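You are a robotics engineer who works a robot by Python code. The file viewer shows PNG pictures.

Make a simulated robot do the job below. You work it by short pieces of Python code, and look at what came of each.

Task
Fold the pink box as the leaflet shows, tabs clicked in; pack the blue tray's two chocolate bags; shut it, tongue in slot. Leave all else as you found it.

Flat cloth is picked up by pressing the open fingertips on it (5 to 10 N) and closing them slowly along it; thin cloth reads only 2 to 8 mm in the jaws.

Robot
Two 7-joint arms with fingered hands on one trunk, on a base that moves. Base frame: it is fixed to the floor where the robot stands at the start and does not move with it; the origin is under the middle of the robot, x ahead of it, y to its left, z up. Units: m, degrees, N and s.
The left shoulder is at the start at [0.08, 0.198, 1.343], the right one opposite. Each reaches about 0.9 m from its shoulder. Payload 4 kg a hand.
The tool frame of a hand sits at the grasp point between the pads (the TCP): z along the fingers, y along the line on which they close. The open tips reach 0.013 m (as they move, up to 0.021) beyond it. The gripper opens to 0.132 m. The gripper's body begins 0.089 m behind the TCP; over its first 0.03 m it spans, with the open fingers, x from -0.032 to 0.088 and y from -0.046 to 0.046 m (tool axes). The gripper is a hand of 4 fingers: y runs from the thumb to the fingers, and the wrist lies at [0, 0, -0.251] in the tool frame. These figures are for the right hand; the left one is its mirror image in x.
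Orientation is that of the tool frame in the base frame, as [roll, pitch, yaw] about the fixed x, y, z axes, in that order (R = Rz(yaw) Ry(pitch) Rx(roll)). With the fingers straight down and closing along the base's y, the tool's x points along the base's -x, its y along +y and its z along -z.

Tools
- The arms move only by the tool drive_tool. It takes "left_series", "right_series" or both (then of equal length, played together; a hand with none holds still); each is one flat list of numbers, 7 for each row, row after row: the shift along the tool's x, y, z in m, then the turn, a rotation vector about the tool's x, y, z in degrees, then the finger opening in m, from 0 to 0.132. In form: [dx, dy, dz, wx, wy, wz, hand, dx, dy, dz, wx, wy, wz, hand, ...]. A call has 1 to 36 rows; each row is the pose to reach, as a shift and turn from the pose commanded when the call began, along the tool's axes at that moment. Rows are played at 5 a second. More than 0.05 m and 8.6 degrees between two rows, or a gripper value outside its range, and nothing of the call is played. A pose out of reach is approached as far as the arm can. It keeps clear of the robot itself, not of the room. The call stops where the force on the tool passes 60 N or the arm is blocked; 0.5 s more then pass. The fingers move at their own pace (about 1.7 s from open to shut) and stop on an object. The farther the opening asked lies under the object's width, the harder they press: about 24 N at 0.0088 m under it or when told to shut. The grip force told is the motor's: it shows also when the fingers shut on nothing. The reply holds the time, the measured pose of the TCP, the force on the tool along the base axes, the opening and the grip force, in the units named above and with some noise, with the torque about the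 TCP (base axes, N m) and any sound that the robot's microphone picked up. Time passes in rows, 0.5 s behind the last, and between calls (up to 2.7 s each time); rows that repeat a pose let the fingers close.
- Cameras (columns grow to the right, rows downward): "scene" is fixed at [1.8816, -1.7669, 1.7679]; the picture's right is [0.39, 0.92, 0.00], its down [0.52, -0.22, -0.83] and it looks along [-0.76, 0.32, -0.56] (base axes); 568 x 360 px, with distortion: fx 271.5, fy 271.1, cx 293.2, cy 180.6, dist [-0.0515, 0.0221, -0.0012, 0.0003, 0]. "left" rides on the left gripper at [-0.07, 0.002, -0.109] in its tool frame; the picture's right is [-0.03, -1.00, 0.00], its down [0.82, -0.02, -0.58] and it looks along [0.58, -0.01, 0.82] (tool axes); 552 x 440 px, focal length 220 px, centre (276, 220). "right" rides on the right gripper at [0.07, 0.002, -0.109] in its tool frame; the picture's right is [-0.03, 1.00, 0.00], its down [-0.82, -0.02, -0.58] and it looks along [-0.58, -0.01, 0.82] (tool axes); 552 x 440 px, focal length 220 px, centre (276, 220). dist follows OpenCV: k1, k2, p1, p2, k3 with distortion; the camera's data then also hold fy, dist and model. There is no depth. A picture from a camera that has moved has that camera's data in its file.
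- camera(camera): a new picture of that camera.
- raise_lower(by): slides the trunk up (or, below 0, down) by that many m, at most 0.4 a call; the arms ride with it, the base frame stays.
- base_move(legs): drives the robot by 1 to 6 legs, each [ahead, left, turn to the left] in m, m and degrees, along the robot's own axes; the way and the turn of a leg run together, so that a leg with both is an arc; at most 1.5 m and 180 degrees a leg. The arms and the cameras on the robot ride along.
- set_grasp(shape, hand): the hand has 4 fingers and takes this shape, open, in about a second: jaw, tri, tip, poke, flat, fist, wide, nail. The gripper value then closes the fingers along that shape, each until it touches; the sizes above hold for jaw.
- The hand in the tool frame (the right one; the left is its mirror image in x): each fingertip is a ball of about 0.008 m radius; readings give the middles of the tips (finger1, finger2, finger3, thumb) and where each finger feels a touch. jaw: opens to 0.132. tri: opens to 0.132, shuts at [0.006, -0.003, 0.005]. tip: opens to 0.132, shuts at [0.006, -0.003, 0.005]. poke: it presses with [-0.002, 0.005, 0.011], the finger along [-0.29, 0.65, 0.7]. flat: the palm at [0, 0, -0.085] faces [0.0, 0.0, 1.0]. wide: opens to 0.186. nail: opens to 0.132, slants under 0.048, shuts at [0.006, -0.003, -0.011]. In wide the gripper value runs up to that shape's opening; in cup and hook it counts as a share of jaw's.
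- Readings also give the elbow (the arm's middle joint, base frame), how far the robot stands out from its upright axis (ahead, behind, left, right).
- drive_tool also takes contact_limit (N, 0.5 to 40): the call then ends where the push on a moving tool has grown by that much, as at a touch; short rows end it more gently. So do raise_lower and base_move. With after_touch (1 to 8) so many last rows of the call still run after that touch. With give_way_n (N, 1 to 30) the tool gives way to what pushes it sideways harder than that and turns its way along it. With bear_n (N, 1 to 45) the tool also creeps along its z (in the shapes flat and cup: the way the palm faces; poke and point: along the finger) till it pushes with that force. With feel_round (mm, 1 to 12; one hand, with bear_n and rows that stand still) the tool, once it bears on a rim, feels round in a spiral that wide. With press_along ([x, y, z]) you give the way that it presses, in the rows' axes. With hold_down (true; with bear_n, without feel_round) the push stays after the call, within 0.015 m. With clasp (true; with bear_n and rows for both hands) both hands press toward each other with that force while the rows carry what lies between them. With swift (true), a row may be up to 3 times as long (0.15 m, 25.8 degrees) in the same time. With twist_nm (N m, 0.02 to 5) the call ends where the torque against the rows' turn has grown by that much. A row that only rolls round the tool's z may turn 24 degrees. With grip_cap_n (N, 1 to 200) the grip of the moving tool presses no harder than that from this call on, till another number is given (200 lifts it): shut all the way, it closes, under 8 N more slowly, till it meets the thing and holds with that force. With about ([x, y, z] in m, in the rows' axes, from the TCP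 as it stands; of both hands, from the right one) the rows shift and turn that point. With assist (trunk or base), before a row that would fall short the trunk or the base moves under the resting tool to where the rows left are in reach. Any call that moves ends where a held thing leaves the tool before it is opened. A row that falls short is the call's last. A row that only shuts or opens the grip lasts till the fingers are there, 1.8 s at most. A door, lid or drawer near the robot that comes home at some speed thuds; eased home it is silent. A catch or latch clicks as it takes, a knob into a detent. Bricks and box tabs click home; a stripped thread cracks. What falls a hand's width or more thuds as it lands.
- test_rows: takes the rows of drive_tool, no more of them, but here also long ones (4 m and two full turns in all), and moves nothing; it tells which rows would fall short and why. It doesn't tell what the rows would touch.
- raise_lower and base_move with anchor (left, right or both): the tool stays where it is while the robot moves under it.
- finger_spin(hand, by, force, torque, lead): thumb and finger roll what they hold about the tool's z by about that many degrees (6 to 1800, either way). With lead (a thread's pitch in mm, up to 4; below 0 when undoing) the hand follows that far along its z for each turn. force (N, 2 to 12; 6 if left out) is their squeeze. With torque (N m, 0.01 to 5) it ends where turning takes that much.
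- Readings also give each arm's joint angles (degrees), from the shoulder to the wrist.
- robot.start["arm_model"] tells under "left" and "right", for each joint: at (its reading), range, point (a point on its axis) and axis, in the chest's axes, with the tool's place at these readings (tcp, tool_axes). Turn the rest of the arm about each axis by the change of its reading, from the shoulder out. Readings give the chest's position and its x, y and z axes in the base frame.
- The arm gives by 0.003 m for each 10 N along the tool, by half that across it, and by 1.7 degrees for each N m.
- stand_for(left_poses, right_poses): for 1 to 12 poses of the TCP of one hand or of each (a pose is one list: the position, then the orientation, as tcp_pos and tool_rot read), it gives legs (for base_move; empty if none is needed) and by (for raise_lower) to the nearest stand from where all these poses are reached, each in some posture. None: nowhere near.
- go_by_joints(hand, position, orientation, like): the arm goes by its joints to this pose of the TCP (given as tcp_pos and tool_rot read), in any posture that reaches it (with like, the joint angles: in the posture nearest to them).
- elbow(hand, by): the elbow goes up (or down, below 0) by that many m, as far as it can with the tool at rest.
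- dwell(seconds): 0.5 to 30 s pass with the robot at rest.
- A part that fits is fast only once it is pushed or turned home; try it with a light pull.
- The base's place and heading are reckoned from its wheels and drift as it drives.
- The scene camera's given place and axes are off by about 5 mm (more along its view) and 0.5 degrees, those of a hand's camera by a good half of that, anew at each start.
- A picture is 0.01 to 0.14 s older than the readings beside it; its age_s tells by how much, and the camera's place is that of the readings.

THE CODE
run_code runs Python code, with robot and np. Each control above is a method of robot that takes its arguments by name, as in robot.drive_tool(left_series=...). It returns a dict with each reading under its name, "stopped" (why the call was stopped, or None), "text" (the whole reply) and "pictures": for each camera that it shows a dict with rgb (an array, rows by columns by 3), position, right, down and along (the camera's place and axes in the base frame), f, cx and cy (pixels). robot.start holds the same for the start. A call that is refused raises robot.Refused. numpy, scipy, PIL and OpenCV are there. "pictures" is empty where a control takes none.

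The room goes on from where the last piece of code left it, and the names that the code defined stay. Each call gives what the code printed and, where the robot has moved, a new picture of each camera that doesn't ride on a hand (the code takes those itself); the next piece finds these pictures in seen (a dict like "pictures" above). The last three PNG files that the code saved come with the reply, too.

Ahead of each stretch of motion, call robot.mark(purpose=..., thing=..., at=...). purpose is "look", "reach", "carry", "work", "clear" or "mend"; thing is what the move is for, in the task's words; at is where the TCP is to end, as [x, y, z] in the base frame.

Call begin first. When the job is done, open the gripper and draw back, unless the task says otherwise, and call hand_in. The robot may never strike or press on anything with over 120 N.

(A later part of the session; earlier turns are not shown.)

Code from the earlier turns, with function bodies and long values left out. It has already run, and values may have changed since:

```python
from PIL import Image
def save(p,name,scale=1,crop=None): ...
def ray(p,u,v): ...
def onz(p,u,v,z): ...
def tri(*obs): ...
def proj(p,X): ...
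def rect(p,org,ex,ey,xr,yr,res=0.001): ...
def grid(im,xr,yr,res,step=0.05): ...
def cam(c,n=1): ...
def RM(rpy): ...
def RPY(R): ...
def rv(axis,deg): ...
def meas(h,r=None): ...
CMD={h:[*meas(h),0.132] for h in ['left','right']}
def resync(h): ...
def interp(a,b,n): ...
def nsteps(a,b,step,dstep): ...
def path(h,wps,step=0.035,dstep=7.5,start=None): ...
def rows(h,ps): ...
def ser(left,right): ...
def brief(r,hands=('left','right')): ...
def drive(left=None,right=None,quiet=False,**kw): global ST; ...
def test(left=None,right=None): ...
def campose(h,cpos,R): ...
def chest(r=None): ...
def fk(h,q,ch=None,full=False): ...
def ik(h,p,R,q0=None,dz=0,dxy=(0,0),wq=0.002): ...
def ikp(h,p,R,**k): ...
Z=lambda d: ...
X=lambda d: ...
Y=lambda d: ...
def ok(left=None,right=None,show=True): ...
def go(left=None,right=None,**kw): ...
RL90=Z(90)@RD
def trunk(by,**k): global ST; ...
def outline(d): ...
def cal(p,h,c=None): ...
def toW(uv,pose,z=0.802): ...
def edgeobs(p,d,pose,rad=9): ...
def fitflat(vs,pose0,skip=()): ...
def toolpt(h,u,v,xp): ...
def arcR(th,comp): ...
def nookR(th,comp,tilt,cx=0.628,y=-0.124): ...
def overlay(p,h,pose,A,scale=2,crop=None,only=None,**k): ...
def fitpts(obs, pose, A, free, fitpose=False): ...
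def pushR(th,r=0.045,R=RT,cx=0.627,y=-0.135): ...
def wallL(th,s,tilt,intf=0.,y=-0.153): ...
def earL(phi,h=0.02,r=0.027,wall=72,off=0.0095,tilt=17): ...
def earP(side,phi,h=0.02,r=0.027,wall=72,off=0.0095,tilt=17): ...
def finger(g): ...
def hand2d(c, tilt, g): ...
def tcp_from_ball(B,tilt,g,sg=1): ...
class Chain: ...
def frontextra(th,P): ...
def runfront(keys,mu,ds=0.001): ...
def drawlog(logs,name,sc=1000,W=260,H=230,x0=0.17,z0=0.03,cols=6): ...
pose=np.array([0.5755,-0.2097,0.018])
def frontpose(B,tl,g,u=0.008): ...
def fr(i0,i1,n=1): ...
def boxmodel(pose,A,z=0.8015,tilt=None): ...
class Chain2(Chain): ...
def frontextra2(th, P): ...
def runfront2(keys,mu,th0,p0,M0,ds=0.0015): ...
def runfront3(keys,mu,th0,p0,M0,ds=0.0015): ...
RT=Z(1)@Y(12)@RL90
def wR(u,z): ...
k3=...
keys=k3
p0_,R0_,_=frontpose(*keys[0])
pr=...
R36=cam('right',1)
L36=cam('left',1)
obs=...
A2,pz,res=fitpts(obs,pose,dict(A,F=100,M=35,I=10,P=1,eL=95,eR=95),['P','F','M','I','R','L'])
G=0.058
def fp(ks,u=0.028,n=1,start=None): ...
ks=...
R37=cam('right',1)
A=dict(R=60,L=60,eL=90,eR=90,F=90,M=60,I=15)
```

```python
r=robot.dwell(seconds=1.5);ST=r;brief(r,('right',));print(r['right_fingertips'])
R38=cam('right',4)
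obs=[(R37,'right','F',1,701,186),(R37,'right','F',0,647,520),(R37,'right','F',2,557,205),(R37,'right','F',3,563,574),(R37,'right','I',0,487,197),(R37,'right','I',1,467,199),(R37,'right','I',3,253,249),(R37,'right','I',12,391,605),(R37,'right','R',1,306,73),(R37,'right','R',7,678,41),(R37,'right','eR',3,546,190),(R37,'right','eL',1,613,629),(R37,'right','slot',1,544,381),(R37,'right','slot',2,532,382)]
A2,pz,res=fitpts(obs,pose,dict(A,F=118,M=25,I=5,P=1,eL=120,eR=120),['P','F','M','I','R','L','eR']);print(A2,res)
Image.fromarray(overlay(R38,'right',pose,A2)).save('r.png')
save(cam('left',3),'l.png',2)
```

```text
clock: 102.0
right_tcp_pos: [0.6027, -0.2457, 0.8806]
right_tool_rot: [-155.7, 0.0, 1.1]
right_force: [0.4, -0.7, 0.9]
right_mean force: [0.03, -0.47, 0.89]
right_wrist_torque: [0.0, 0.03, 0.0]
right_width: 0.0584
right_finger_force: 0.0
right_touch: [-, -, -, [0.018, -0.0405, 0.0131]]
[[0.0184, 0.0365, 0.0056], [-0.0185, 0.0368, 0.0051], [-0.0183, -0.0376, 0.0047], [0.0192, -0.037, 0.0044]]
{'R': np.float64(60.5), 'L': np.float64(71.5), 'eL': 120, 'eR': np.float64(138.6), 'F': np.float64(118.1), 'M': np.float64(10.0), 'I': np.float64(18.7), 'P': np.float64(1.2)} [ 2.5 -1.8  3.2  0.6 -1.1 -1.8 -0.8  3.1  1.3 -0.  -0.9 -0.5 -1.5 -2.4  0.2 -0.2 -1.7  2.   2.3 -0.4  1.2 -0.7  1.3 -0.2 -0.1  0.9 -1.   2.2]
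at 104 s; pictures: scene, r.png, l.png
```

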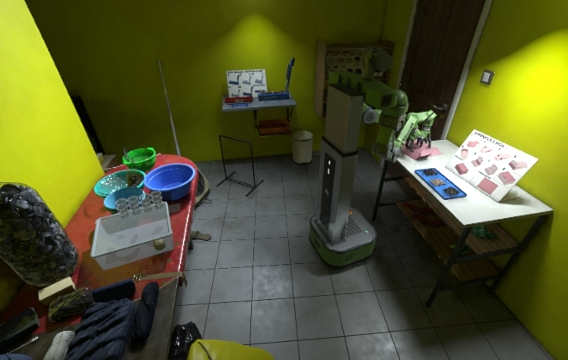

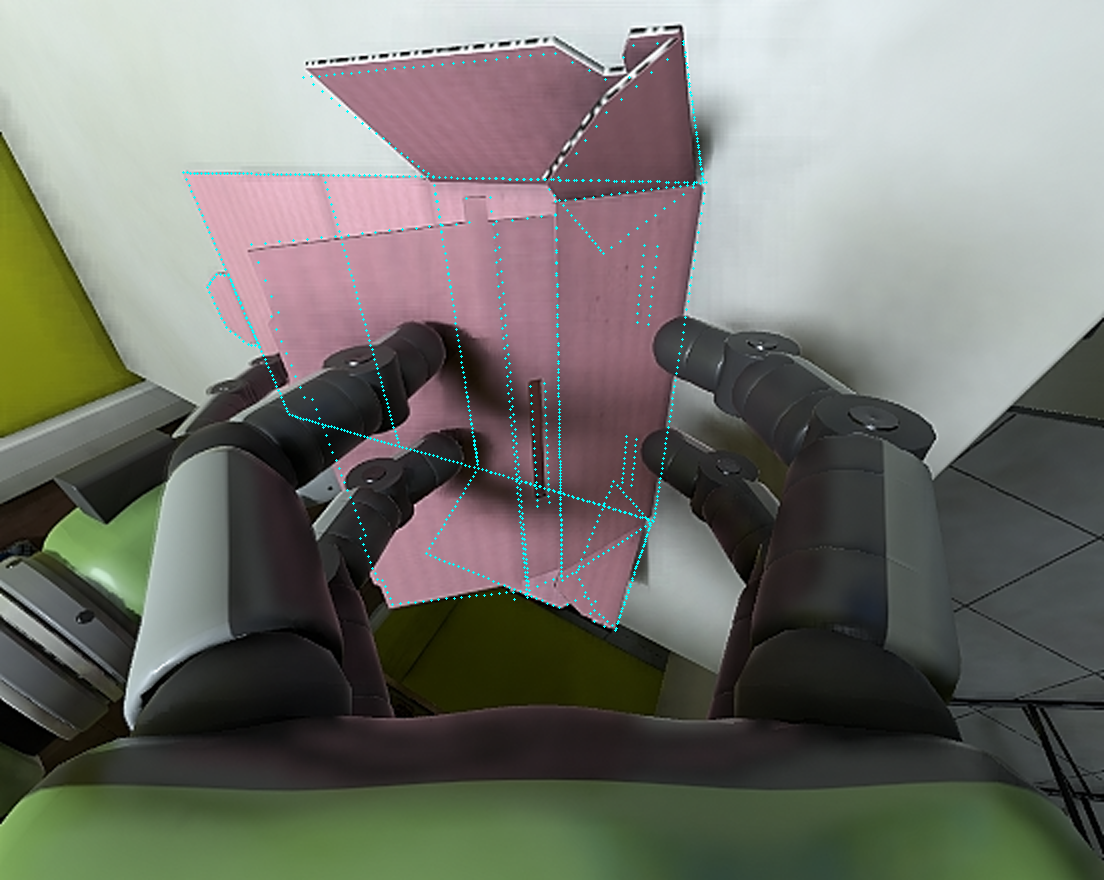

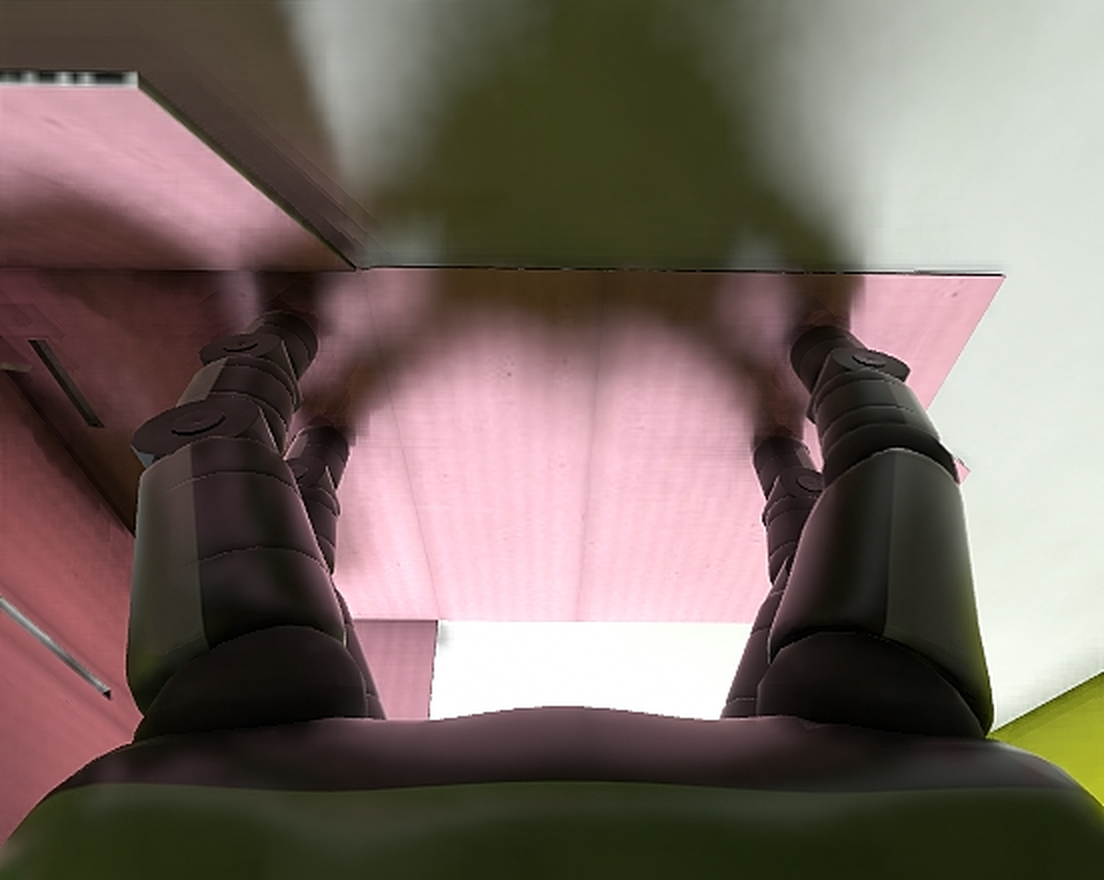

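```python
robot.mark(purpose="mend",thing="pink box, side walls upright",at=list(wR(0.008,0.046)))
pr=fp([((0.036,0.104),25,G),((0.005,0.112),25,G),((-0.035,0.108),25,G),((-0.072,0.096),25,G),((-0.098,0.088),24,G,0.04)])
pr+=path('right',[([0.70,-0.395,0.878],Z(1)@X(16)@Y(4)@RL90,G,2),([0.733,-0.30,0.862],Z(1)@X(5)@Y(9)@RL90,G,3),(wR(0.056,0.038)+[0,0.006,0],RT,G,3)],start=pr[-1])
resync('left');CMD['left'][1]=RL90.copy()
pl=path('left',[(None,None,None,5),([0.531,-0.101,0.85],RL90,0.132,1),([0.52,-0.101,0.878],RL90,0.132,1),([0.459,-0.102,0.878],Z(1)@RL90,0.132,3)])
r=go(None,pr[:5],quiet=True)
r=go(pl[5:],pr[5:])
R39=cam('right',2);L39=cam('left',2)
A=dict(R=59,L=54,eL=72,eR=72,F=50,M=12,I=12)
Image.fromarray(overlay(R39,'right',pose,A)).save('r.png');Image.fromarray(overlay(L39,'left',pose,A)).save('l.png')
```

```text
clock: 108.7
left_tcp_pos: [0.4592, -0.1035, 0.8707]
left_tool_rot: [-180.0, 0.1, 0.8]
left_force: [-0.2, -0.4, -0.4]
left_wrist_torque: [0.03, -0.01, -0.01]
left_width: 0.1311
left_finger_force: 0.1
right_tcp_pos: [0.7278, -0.1952, 0.8405]
right_tool_rot: [-179.6, 11.8, 1.1]
right_force: [0.1, 0.3, -0.9]
right_wrist_torque: [-0.02, 0.02, -0.01]
right_width: 0.0573
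right_finger_force: 0.0
left joints allow a turn about the tool's z of: [140.0, -220.0]
right joints allow a turn about the tool's z of: [240.0, -130.0]
at 109 s; pictures: scene, r.png, l.png
```

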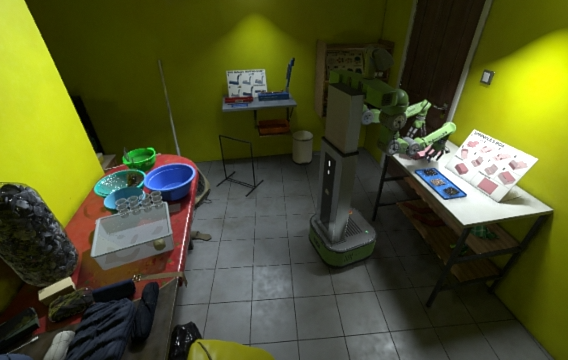

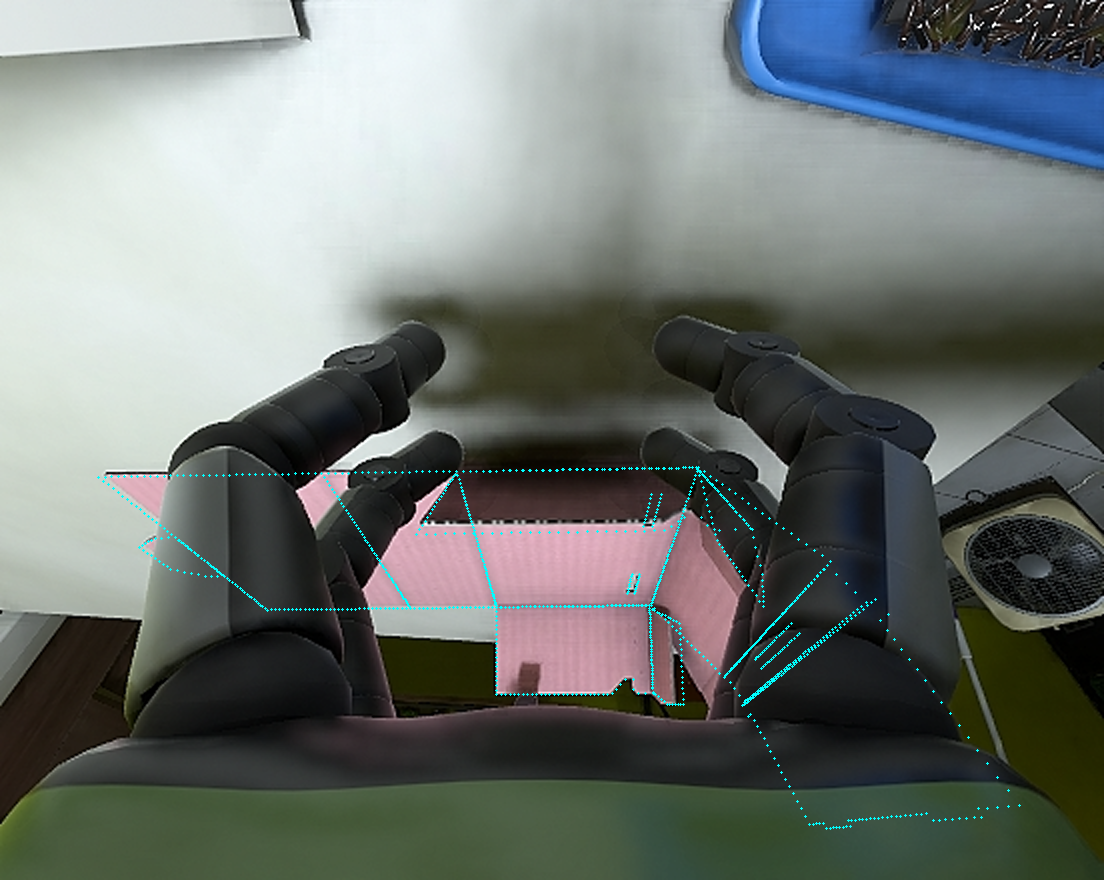

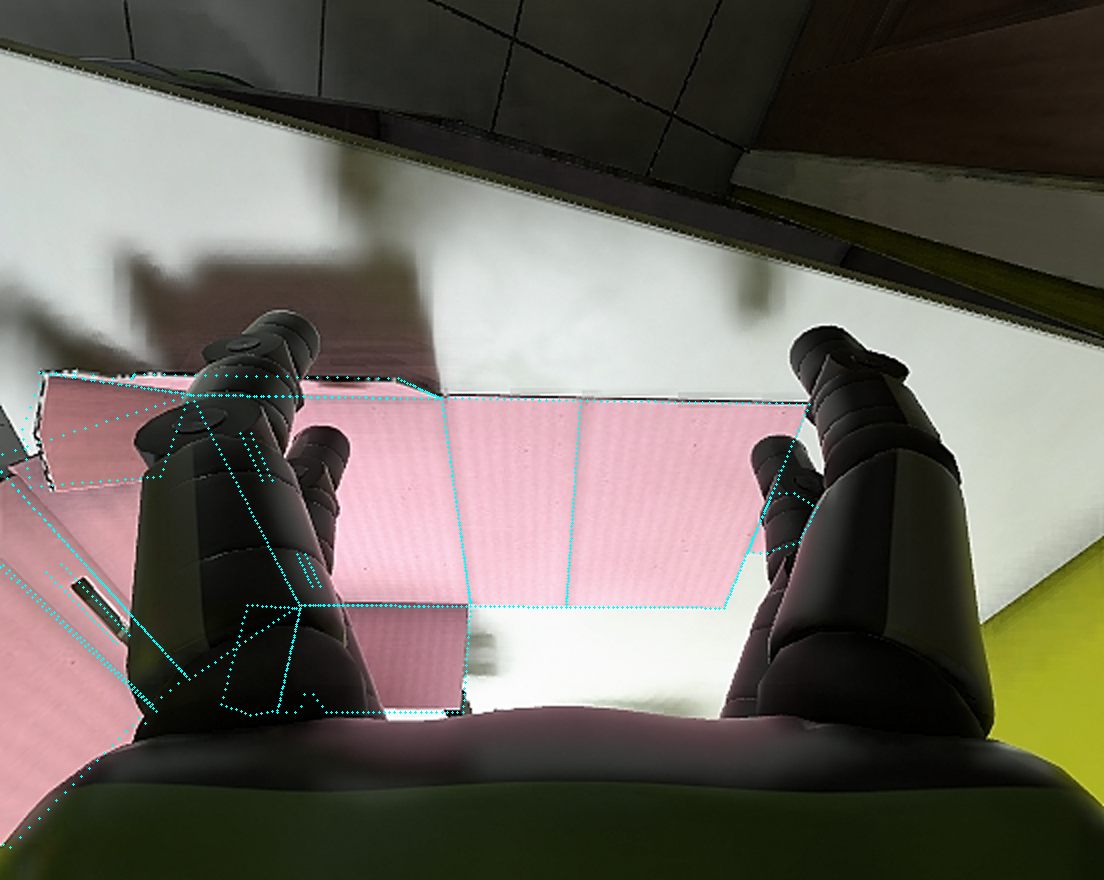

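```python
resync('left');RLy=Z(1)@RL90;CMD['left'][1]=RLy.copy()
yL=-0.0995
pl=path('left',[([0.461,yL,0.846],RLy,0.132,2),([0.468,yL,0.846],RLy,0.132,1),([0.490,yL,0.843],RLy,0.132,3),([0.502,yL,0.836],RLy,0.132,2),([0.5025,yL,0.817],RLy,0.132,2)])
o=np.array([0,0.006,0])
pr=path('right',[(wR(0.048,0.038)+o,RT,G,2),(wR(0.041,0.038)+o,RT,G,1),(wR(0.020,0.043)+o,RT,G,3),(wR(0.007,0.046)+o,RT,G,2),(None,None,None,2)])
r=go(pl,pr,quiet=True)
robot.mark(purpose="work",thing="pink box, hold the floor and the left wall",at=[0.5025,yL,0.812])
r=drive(left=path('left',[(None,None,None,4)]),bear_n=14,hold_down=True)
R40=cam('right',2);L40=cam('left',2)
A=dict(R=92,L=90,eL=80,eR=80,F=57,M=12,I=12)
Image.fromarray(overlay(R40,'right',pose,A)).save('r.png');Image.fromarray(overlay(L40,'left',pose,A)).save('l.png')
```

```text
resync left
clock: 113.0
left_tcp_pos: [0.5025, -0.0995, 0.8124]
left_tool_rot: [-179.7, -0.4, 0.8]
left_force: [-3.1, -0.7, 14.9]
left_mean force: [-1.5, -0.24, 9.37]
left_still pressing with: 14
left_wrist_torque: [-0.24, -0.22, -0.09]
left_width: 0.1316
left_finger_force: 0.0
left_touch: [[-0.016, 0.0749, 0.0101], [0.0179, 0.0786, 0.0095], [0.0182, -0.0758, 0.0109], -]
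right_tcp_pos: [0.6794, -0.1972, 0.8491]
right_tool_rot: [-179.5, 12.0, 1.0]
right_force: [0.1, 0.1, 0.8]
right_mean force: [0.32, 0.08, 0.0]
right_wrist_torque: [0.03, -0.01, -0.01]
right_width: 0.0574
right_finger_force: 0.0
right_touch: [-, -, [-0.0264, -0.0384, 0.0069], -]
left joints allow a turn about the tool's z of: [150.0, -200.0]
at 113 s; pictures: scene, r.png, l.png
```

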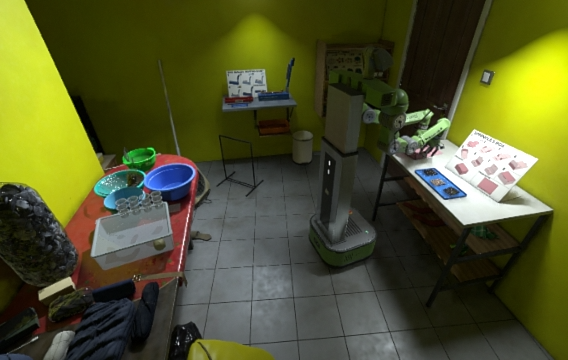

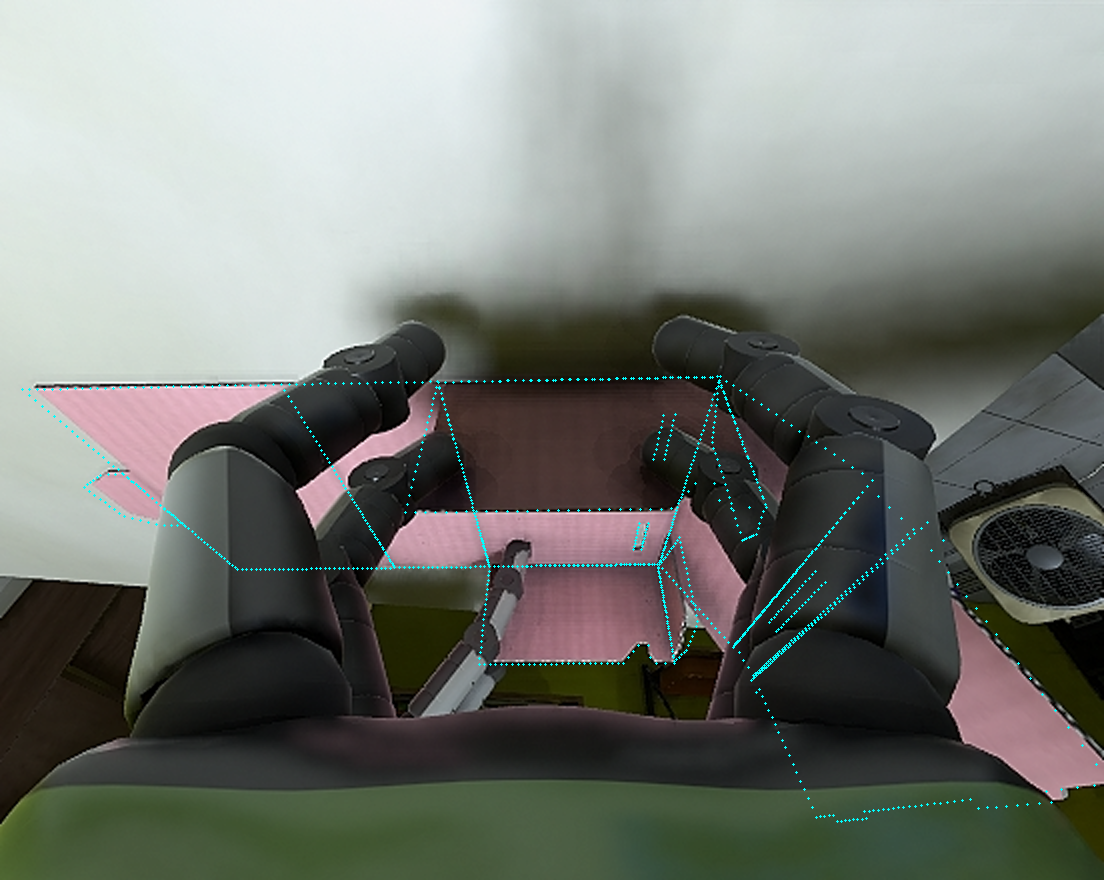

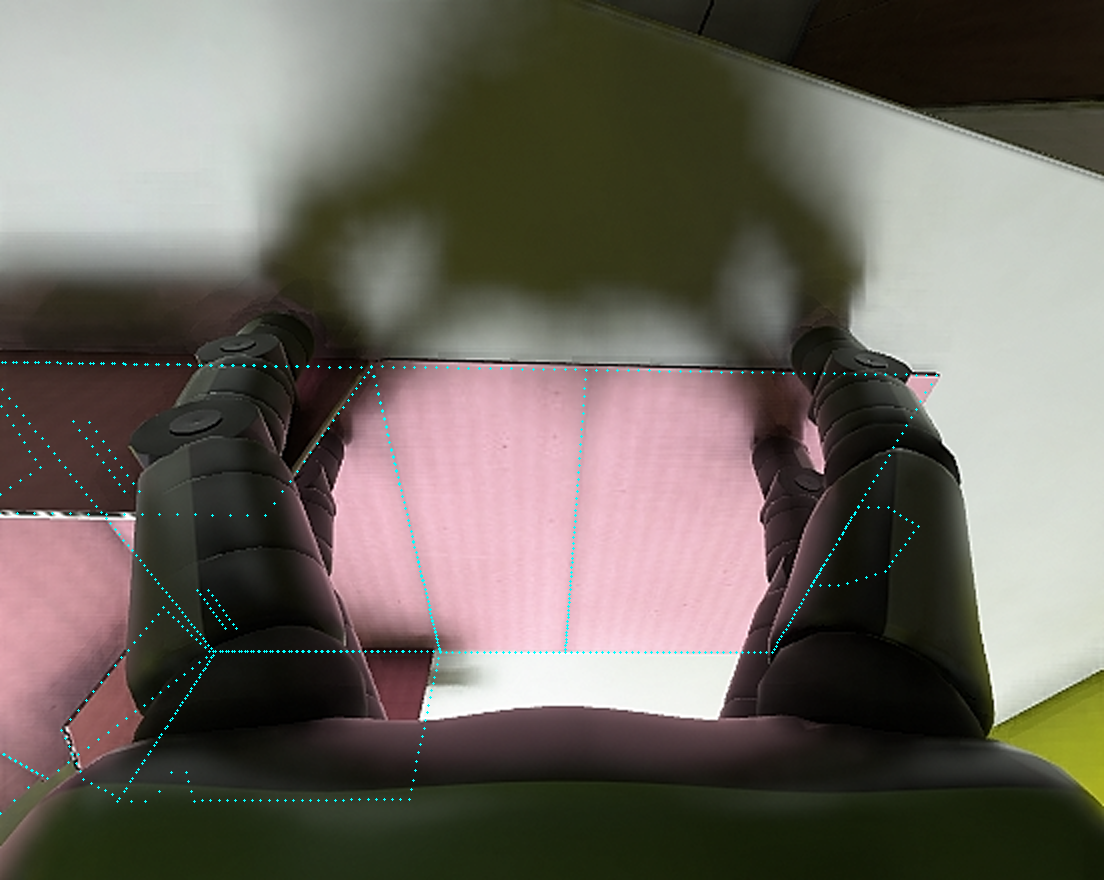

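```python
pose=np.array([0.5748,-0.2103,0.016])
ks=[((-0.112,0.080),25,G),((-0.082,0.099),25,G),((-0.052,0.115),25,G),((-0.022,0.125),25,G),((0.002,0.128),25,G),((0.021,0.124),25,G),((0.037,0.115),25,G),((0.049,0.103),25,G),((0.057,0.089),24,G)]
p0_,R0_,_=frontpose(*ks[0],u=0.028)
robot.mark(purpose="reach",thing="pink box, front flap",at=list(p0_))
pr=path('right',[(wR(0.03,0.047)+[0,0,0],RT,G,1),([0.718,-0.29,0.866],Z(1)@X(8)@Y(9)@RL90,G,2),([0.708,-0.385,0.87],Z(1)@X(18)@Y(5)@RL90,G,2),([0.672,-0.418,0.87],Z(1)@X(23)@Y(2)@RL90,G,1),(p0_,R0_,G,2)])
try: assert ok(None,pr)
except robot.Refused as e: print(e)
print([round(float(np.linalg.norm(a[0]-b[0])),3) for a,b in zip(pr[1:],pr[:-1])])
pr=path('right',[(wR(0.03,0.047),RT,G,1),([0.718,-0.29,0.866],Z(1)@X(8)@Y(9)@RL90,G,3),([0.708,-0.385,0.87],Z(1)@X(18)@Y(5)@RL90,G,2),([0.672,-0.418,0.87],Z(1)@X(23)@Y(2)@RL90,G,2),(p0_,R0_,G,2)])
r=go(None,pr,quiet=True)
robot.mark(purpose="work",thing="pink box, roll the front wall",at=list(frontpose((0.026,0.027),-4,0.019)[0]))
r=go(None,fp(ks[1:]))
R41=cam('right',1);L41=cam('left',1)
A=dict(R=70,L=90,eL=90,eR=90,F=90,M=60,I=20)
Image.fromarray(overlay(R41,'right',pose,A)).save('r.png');save(R41,'r0.png',2);save(L41,'l.png',2)
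```

```text
[0.045, 0.045, 0.048, 0.048, 0.049, 0.033, 0.033]
clock: 118.3
left_tcp_pos: [0.5026, -0.0999, 0.8124]
left_tool_rot: [180.0, -0.4, 0.7]
left_force: [-0.8, 0.0, 13.3]
left_still pressing with: 14
left_wrist_torque: [-0.35, -0.23, -0.09]
left_width: 0.1309
left_finger_force: 0.0
left_touch: [[-0.0159, 0.074, 0.0112], [0.0167, 0.0779, 0.0106], [0.0176, -0.0751, 0.0107], -]
right_tcp_pos: [0.6012, -0.2438, 0.8795]
right_tool_rot: [-155.5, -0.1, 1.0]
right_force: [0.1, -0.5, 0.9]
right_wrist_torque: [0.01, 0.02, 0.01]
right_width: 0.0582
right_finger_force: 0.1
right_touch: [-, -, [-0.0176, -0.0369, 0.014], -]
right joints allow a turn about the tool's z of: [210.0, -160.0]
at 118 s; pictures: scene, r.png, r0.png, l.png
```

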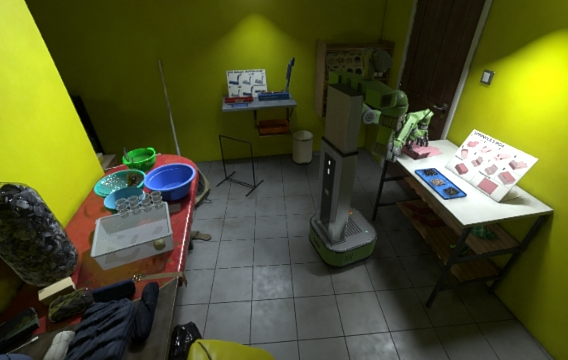

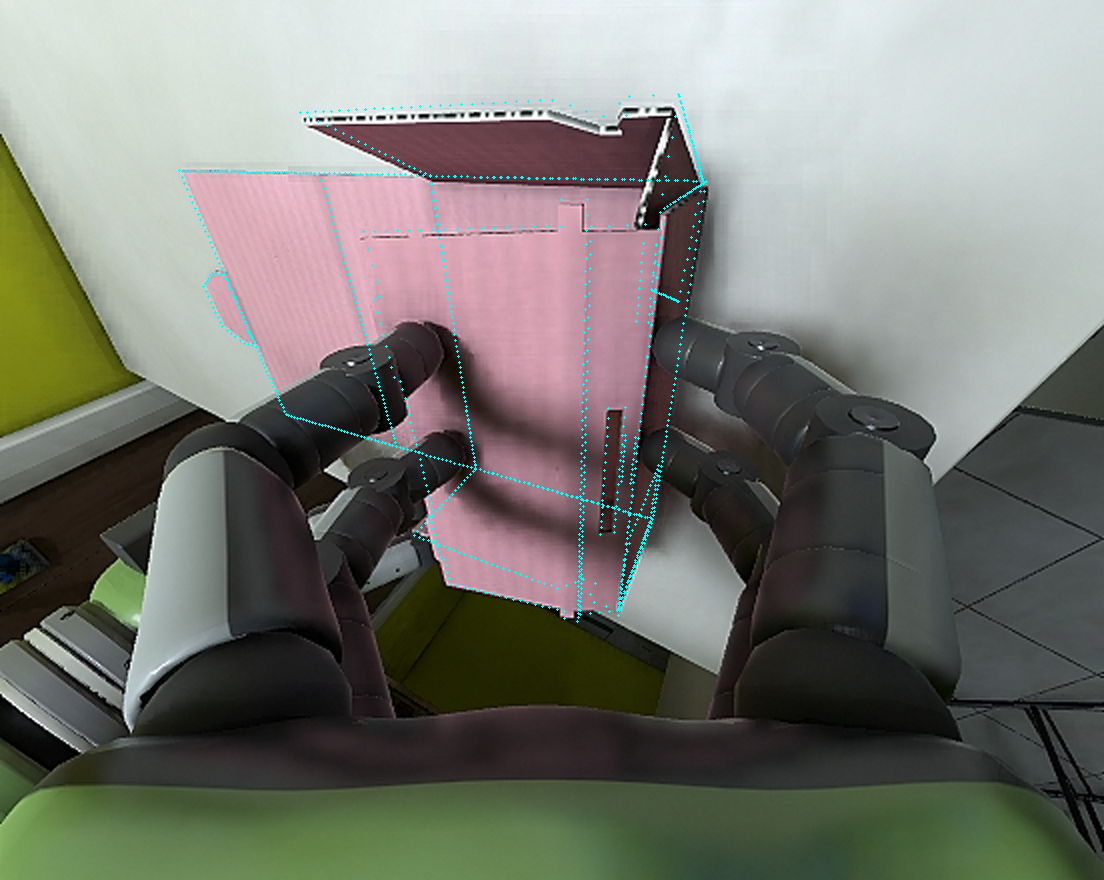

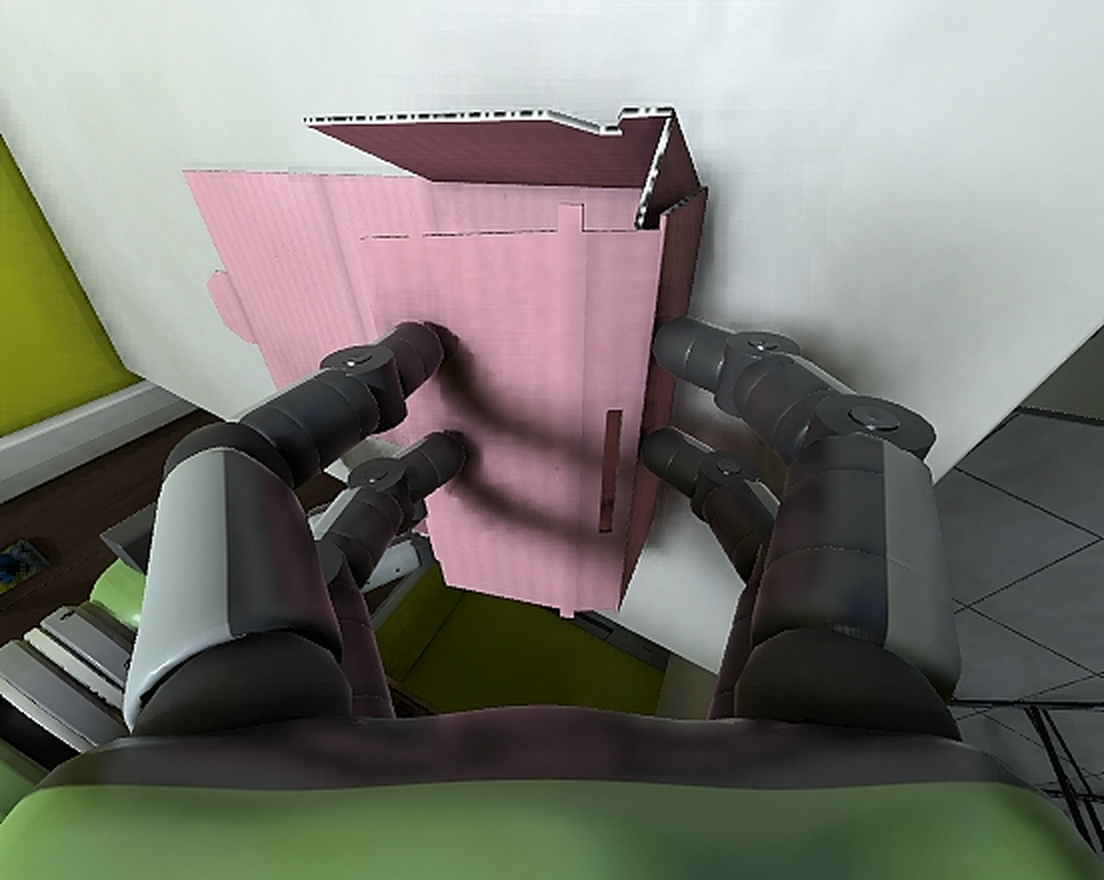

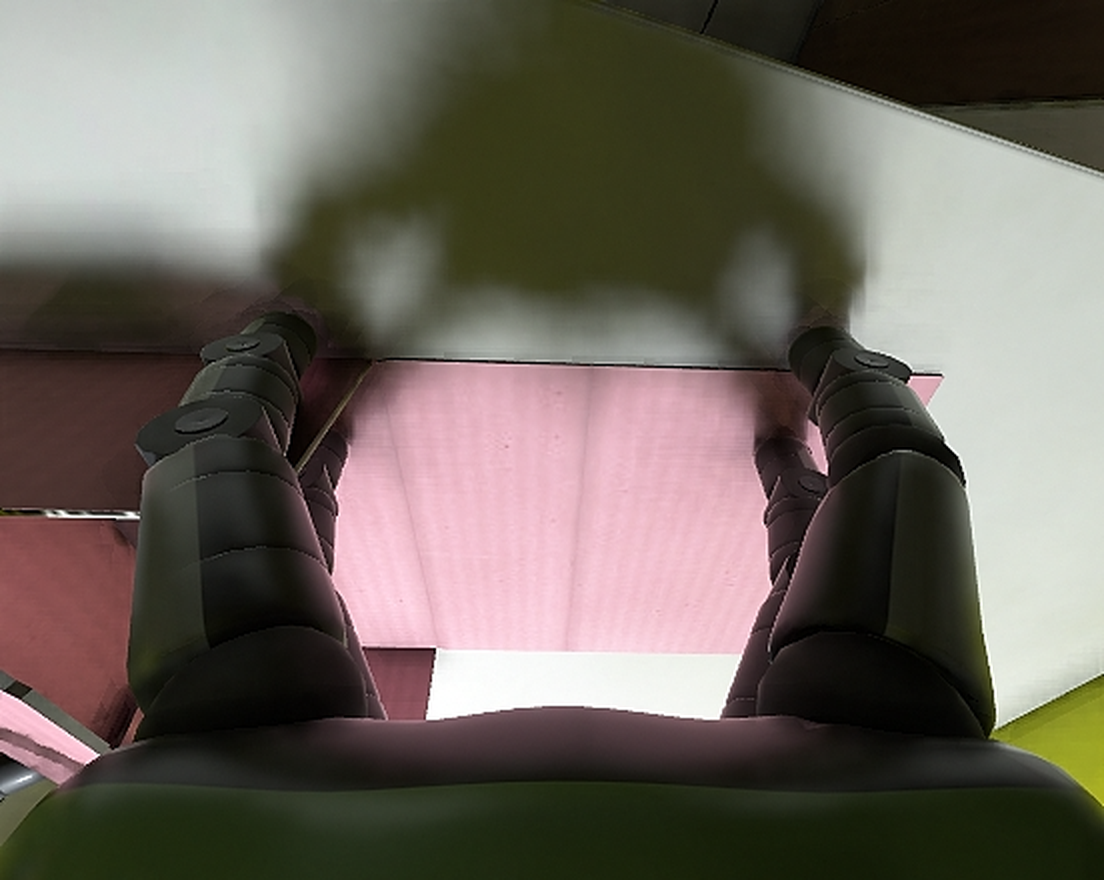

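```python
def fitfront(p,pts,A0,free,fitpose=False):
    a,pz,res=fitpts([(p,'right',*x) for x in pts],pose,A0,free,fitpose);print({k:float(v) for k,v in a.items()},pz,np.abs(res).max());return a,pz
a,pz=fitfront(R41,[('F',1,706,188),('F',2,664,216),('F',3,621,608),('I',0,582,204),('I',1,560,204),('I',3,361,239),('I',12,447,586),('R',1,305,120),('R',7,673,110),('slot',1,622,410),('slot',2,608,410),('D',2,185,170)],A,['F','M','I','R'],True)
ks=[((0.062,0.073),21,G),((0.063,0.058),13,G),((0.061,0.045),5,G)]
r=go(None,fp(ks,n=2))
R42=cam('right',1);L42=cam('left',1)
A=dict(R=72,L=90,eL=90,eR=100,F=90,M=100,I=20)
Image.fromarray(overlay(R42,'right',pose,A)).save('r.png');save(R42,'r0.png',2);save(L42,'l.png',2)
```

```text
{'R': 71.1, 'L': 90.0, 'eL': 90.0, 'eR': 90.0, 'F': 90.2, 'M': 69.3, 'I': 7.0} [ 0.5734 -0.2103  0.0142] 4.1
clock: 120.1
left_tcp_pos: [0.5026, -0.0996, 0.8127]
left_tool_rot: [-179.9, -0.5, 0.8]
left_force: [-1.6, -2.0, 14.8]
left_still pressing with: 14
left_wrist_torque: [-0.25, -0.24, -0.06]
left_width: 0.1309
left_finger_force: 0.0
left_touch: [[-0.0152, 0.0738, 0.0084], [0.0173, 0.0774, 0.0107], [0.0181, -0.0752, 0.0104], -]
right_tcp_pos: [0.6016, -0.2423, 0.8482]
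right_tool_rot: [-174.7, -0.2, 1.1]
right_force: [0.4, 0.7, 0.9]
right_wrist_torque: [0.03, -0.02, -0.06]
right_width: 0.0584
right_finger_force: 0.1
right_touch: [-, -, [-0.0175, -0.0329, 0.0099], [0.0193, -0.0331, 0.011]]
right joints allow a turn about the tool's z of: [220.0, -150.0]
at 120 s; pictures: scene, r.png, r0.png, l.png
```

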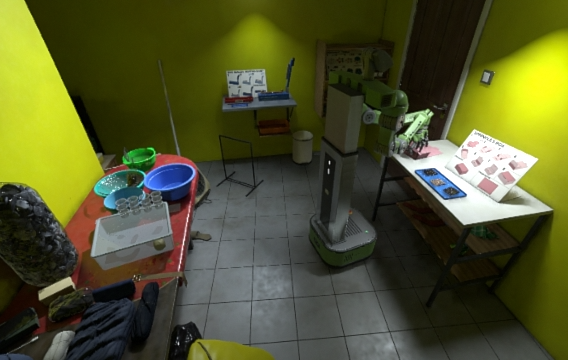

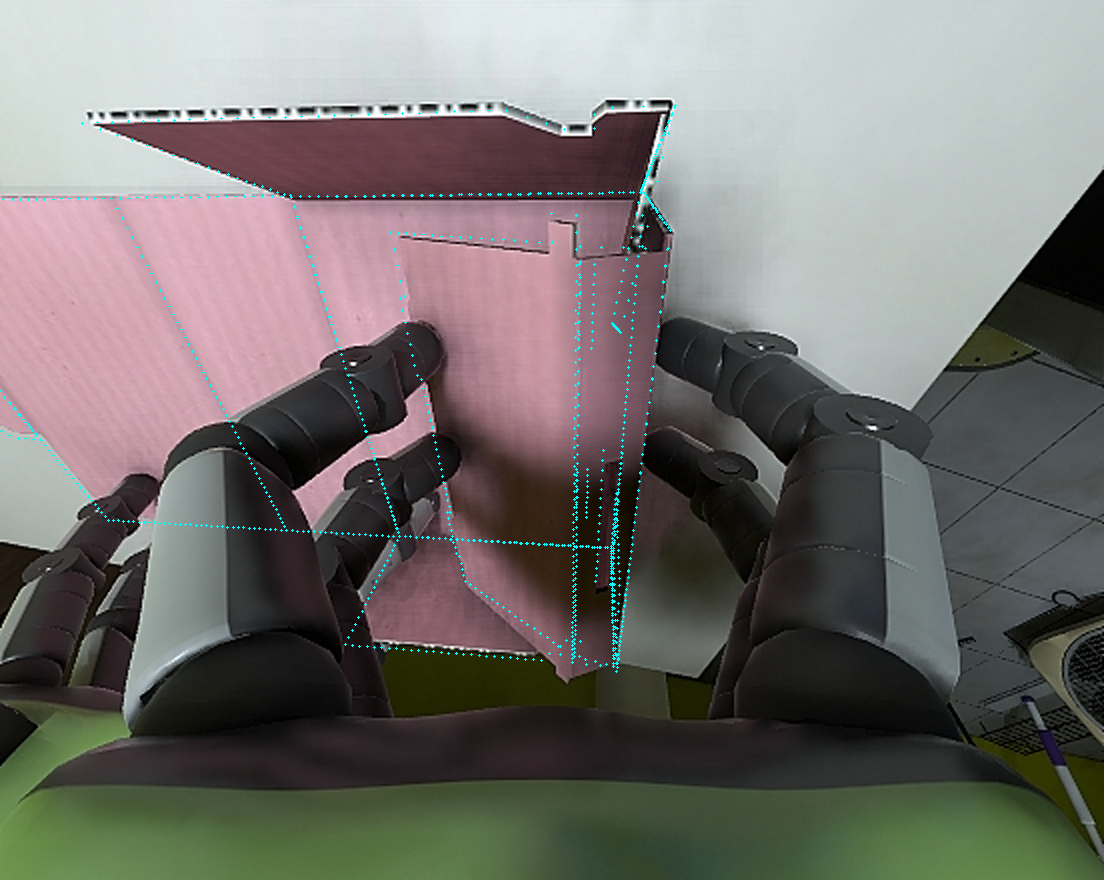

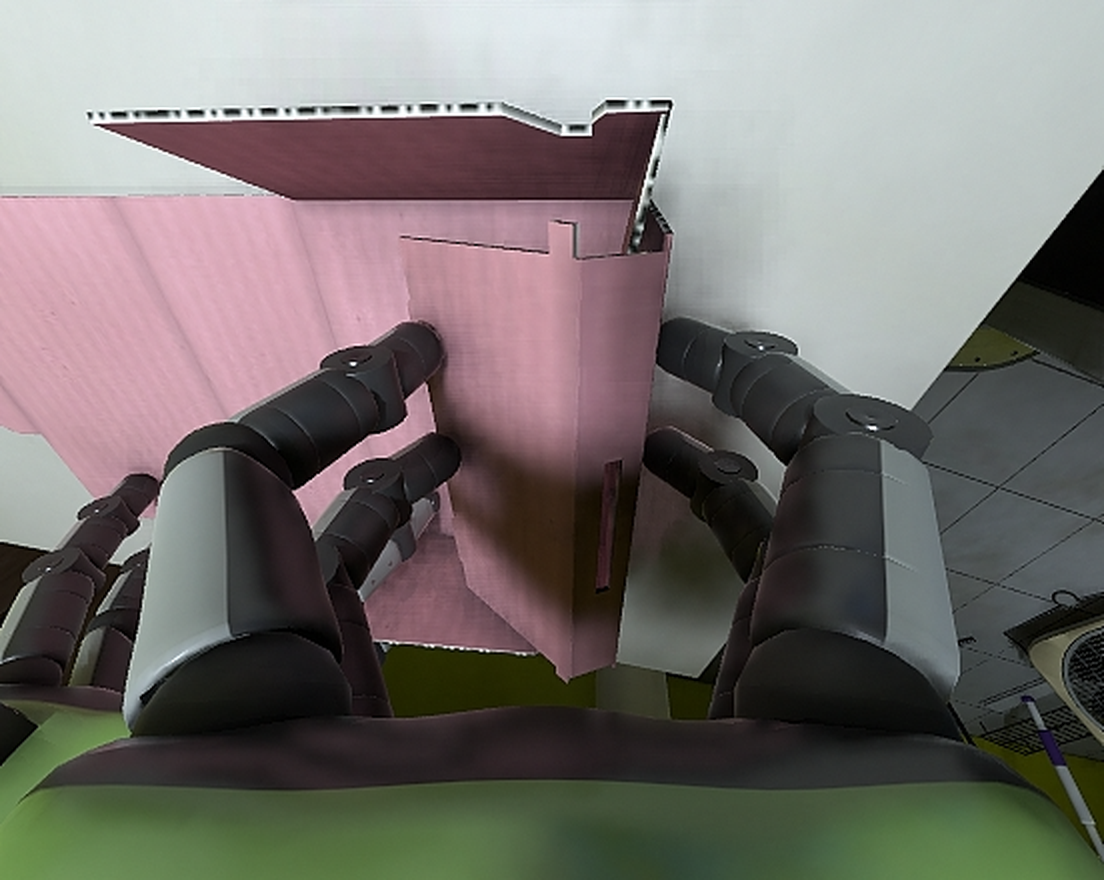

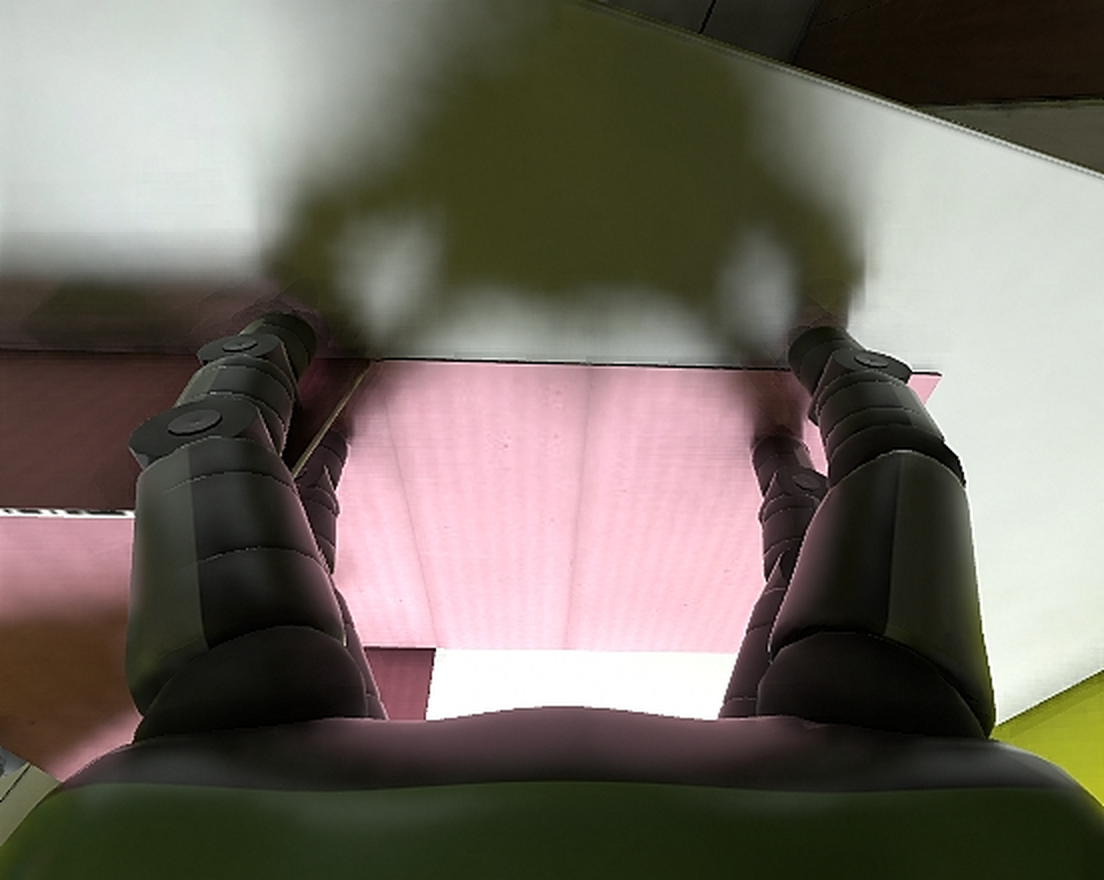

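```python
ks=[((0.059,0.033),-1,G),((0.052,0.026),-2,0.048),((0.042,0.022),-3,0.037)]
r=go(None,fp(ks,n=2),grip_cap_n=6)
print(r['right_fingertips'])
R43=cam('right',1)
A=dict(R=72,L=90,eL=90,eR=100,F=90,M=95,I=62)
Image.fromarray(overlay(R43,'right',pose,A)).save('r.png');save(R43,'r0.png',2)
```

```text
clock: 121.8
left_tcp_pos: [0.5026, -0.1, 0.8127]
left_tool_rot: [179.9, -0.4, 0.7]
left_force: [-0.9, -0.8, 14.1]
left_still pressing with: 14
left_wrist_torque: [-0.34, -0.21, -0.05]
left_width: 0.1319
left_finger_force: 0.1
left_touch: [[-0.0169, 0.0737, 0.011], [0.0168, 0.077, 0.011], [0.0179, -0.0765, 0.0112], -]
right_tcp_pos: [0.6011, -0.2494, 0.8314]
right_tool_rot: [177.4, 0.0, 1.0]
right_force: [0.9, -3.6, 1.6]
right_wrist_torque: [-0.04, 0.01, -0.02]
right_width: 0.039
right_finger_force: 5.7
right_touch: [[0.0188, 0.0187, 0.003], [-0.0177, 0.018, 0.0038], [-0.0179, -0.0169, 0.0059], -]
right joints allow a turn about the tool's z of: [220.0, -150.0]
[[0.0171, 0.024, 0.0029], [-0.0187, 0.024, 0.0032], [-0.0175, -0.0236, 0.0045], [0.0191, -0.0237, 0.0034]]
at 122 s; pictures: scene, r.png, r0.png
```

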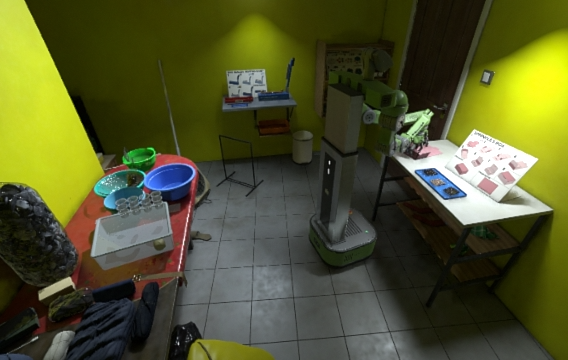

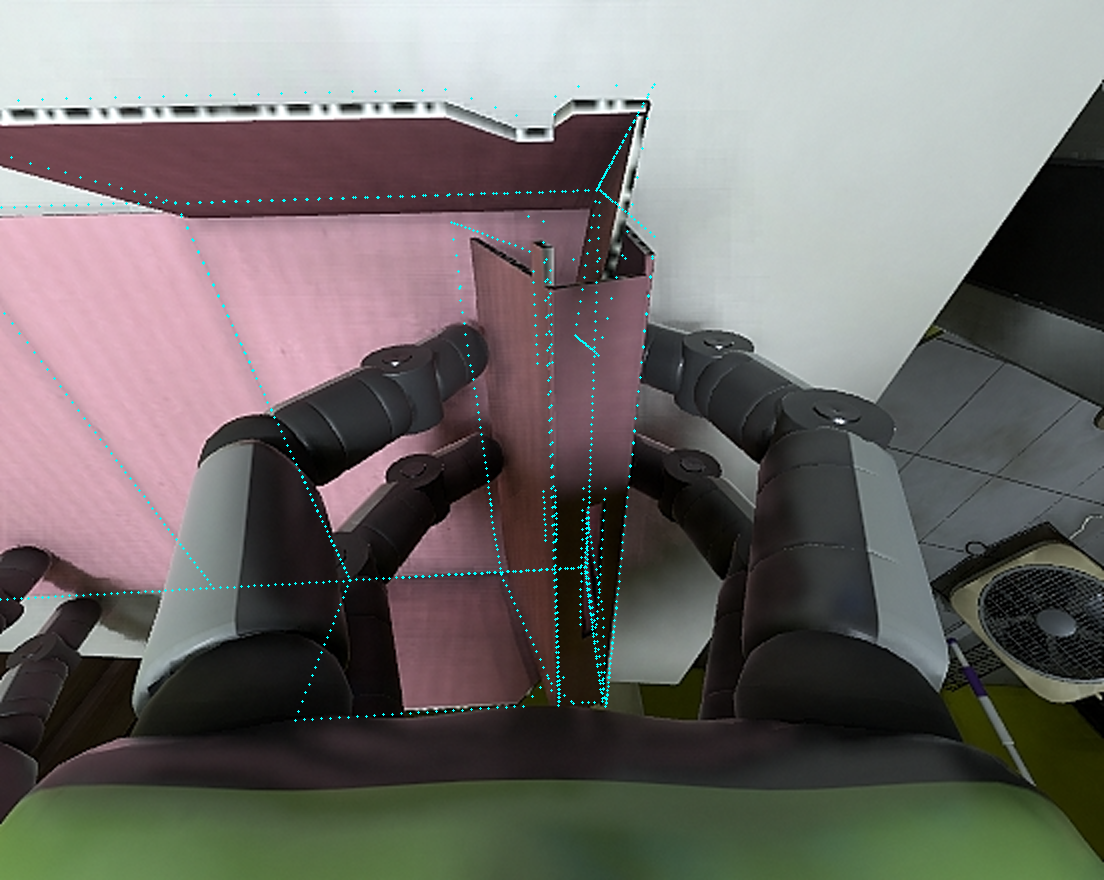

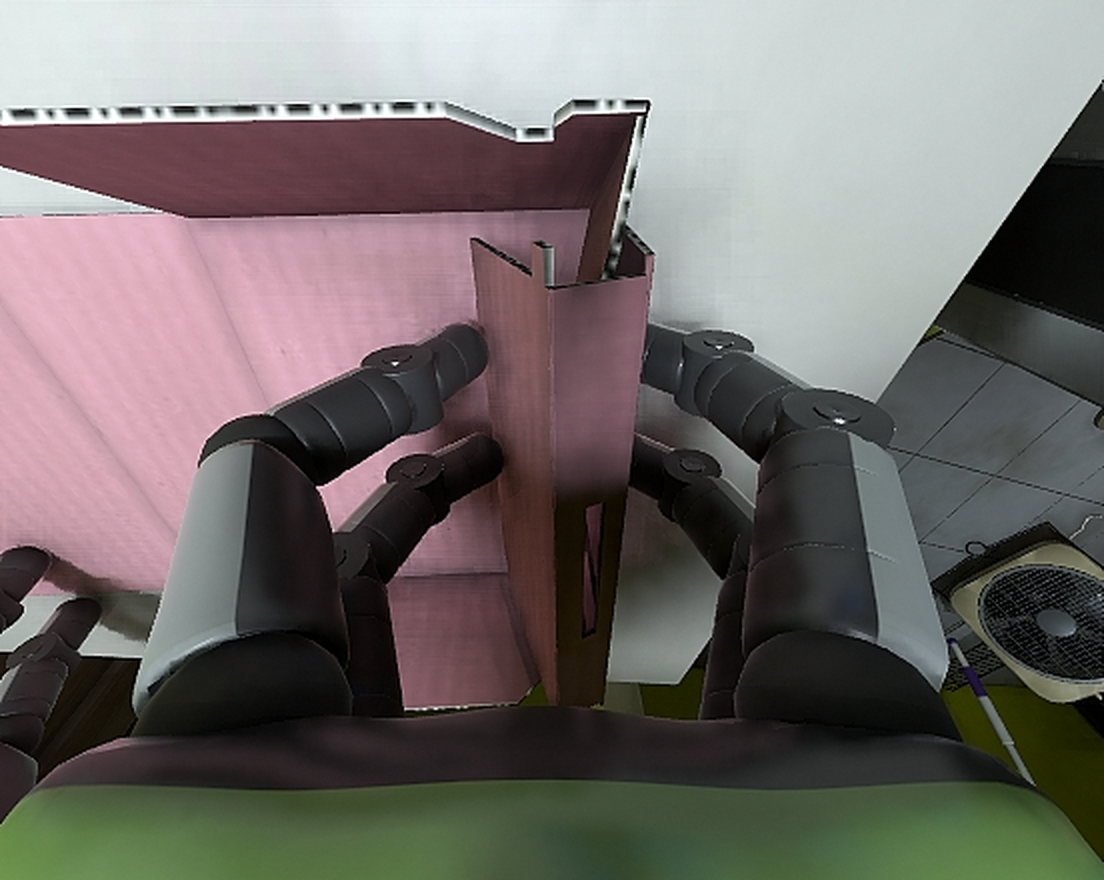

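```python
ks=[((0.033,0.021),-3,0.027),((0.025,0.021),-3,0.018)]
pr=fp(ks,n=3);pr+=[pr[-1]]*2
r=go(None,pr,grip_cap_n=8)
print(r['right_fingertips'])
R44=cam('right',1)
A=dict(R=72,L=90,eL=90,eR=100,F=90,M=90,I=90)
Image.fromarray(overlay(R44,'right',pose,A)).save('r.png');save(R44,'r0.png',2)
```

```text
clock: 123.6
left_tcp_pos: [0.5026, -0.0997, 0.8127]
left_tool_rot: [-180.0, -0.4, 0.7]
left_force: [-0.8, 1.0, 14.6]
left_mean force: [-0.9, 0.01, 13.81]
left_still pressing with: 14
left_wrist_torque: [-0.33, -0.26, -0.02]
left_width: 0.1317
left_finger_force: 0.0
left_touch: [[-0.0104, 0.0706, -0.0166], [0.0176, 0.077, 0.0114], [0.0178, -0.0752, 0.011], -]
right_tcp_pos: [0.6013, -0.258, 0.8275]
right_tool_rot: [177.3, -0.2, 0.9]
right_force: [1.5, -5.8, 1.2]
right_mean force: [1.08, -5.22, 1.62]
right_wrist_torque: [-0.03, -0.01, -0.01]
right_width: 0.0245
right_finger_force: 7.9
right_touch: [[0.0174, 0.009, 0.0023], [-0.0185, 0.0091, 0.0025], [-0.0178, -0.0066, 0.0025], -]
right joints allow a turn about the tool's z of: [220.0, -150.0]
[[0.0178, 0.0153, 0.0022], [-0.0175, 0.0154, 0.003], [-0.0177, -0.0131, 0.002], [0.019, -0.0143, 0.0022]]
at 124 s; pictures: scene, r.png, r0.png
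```

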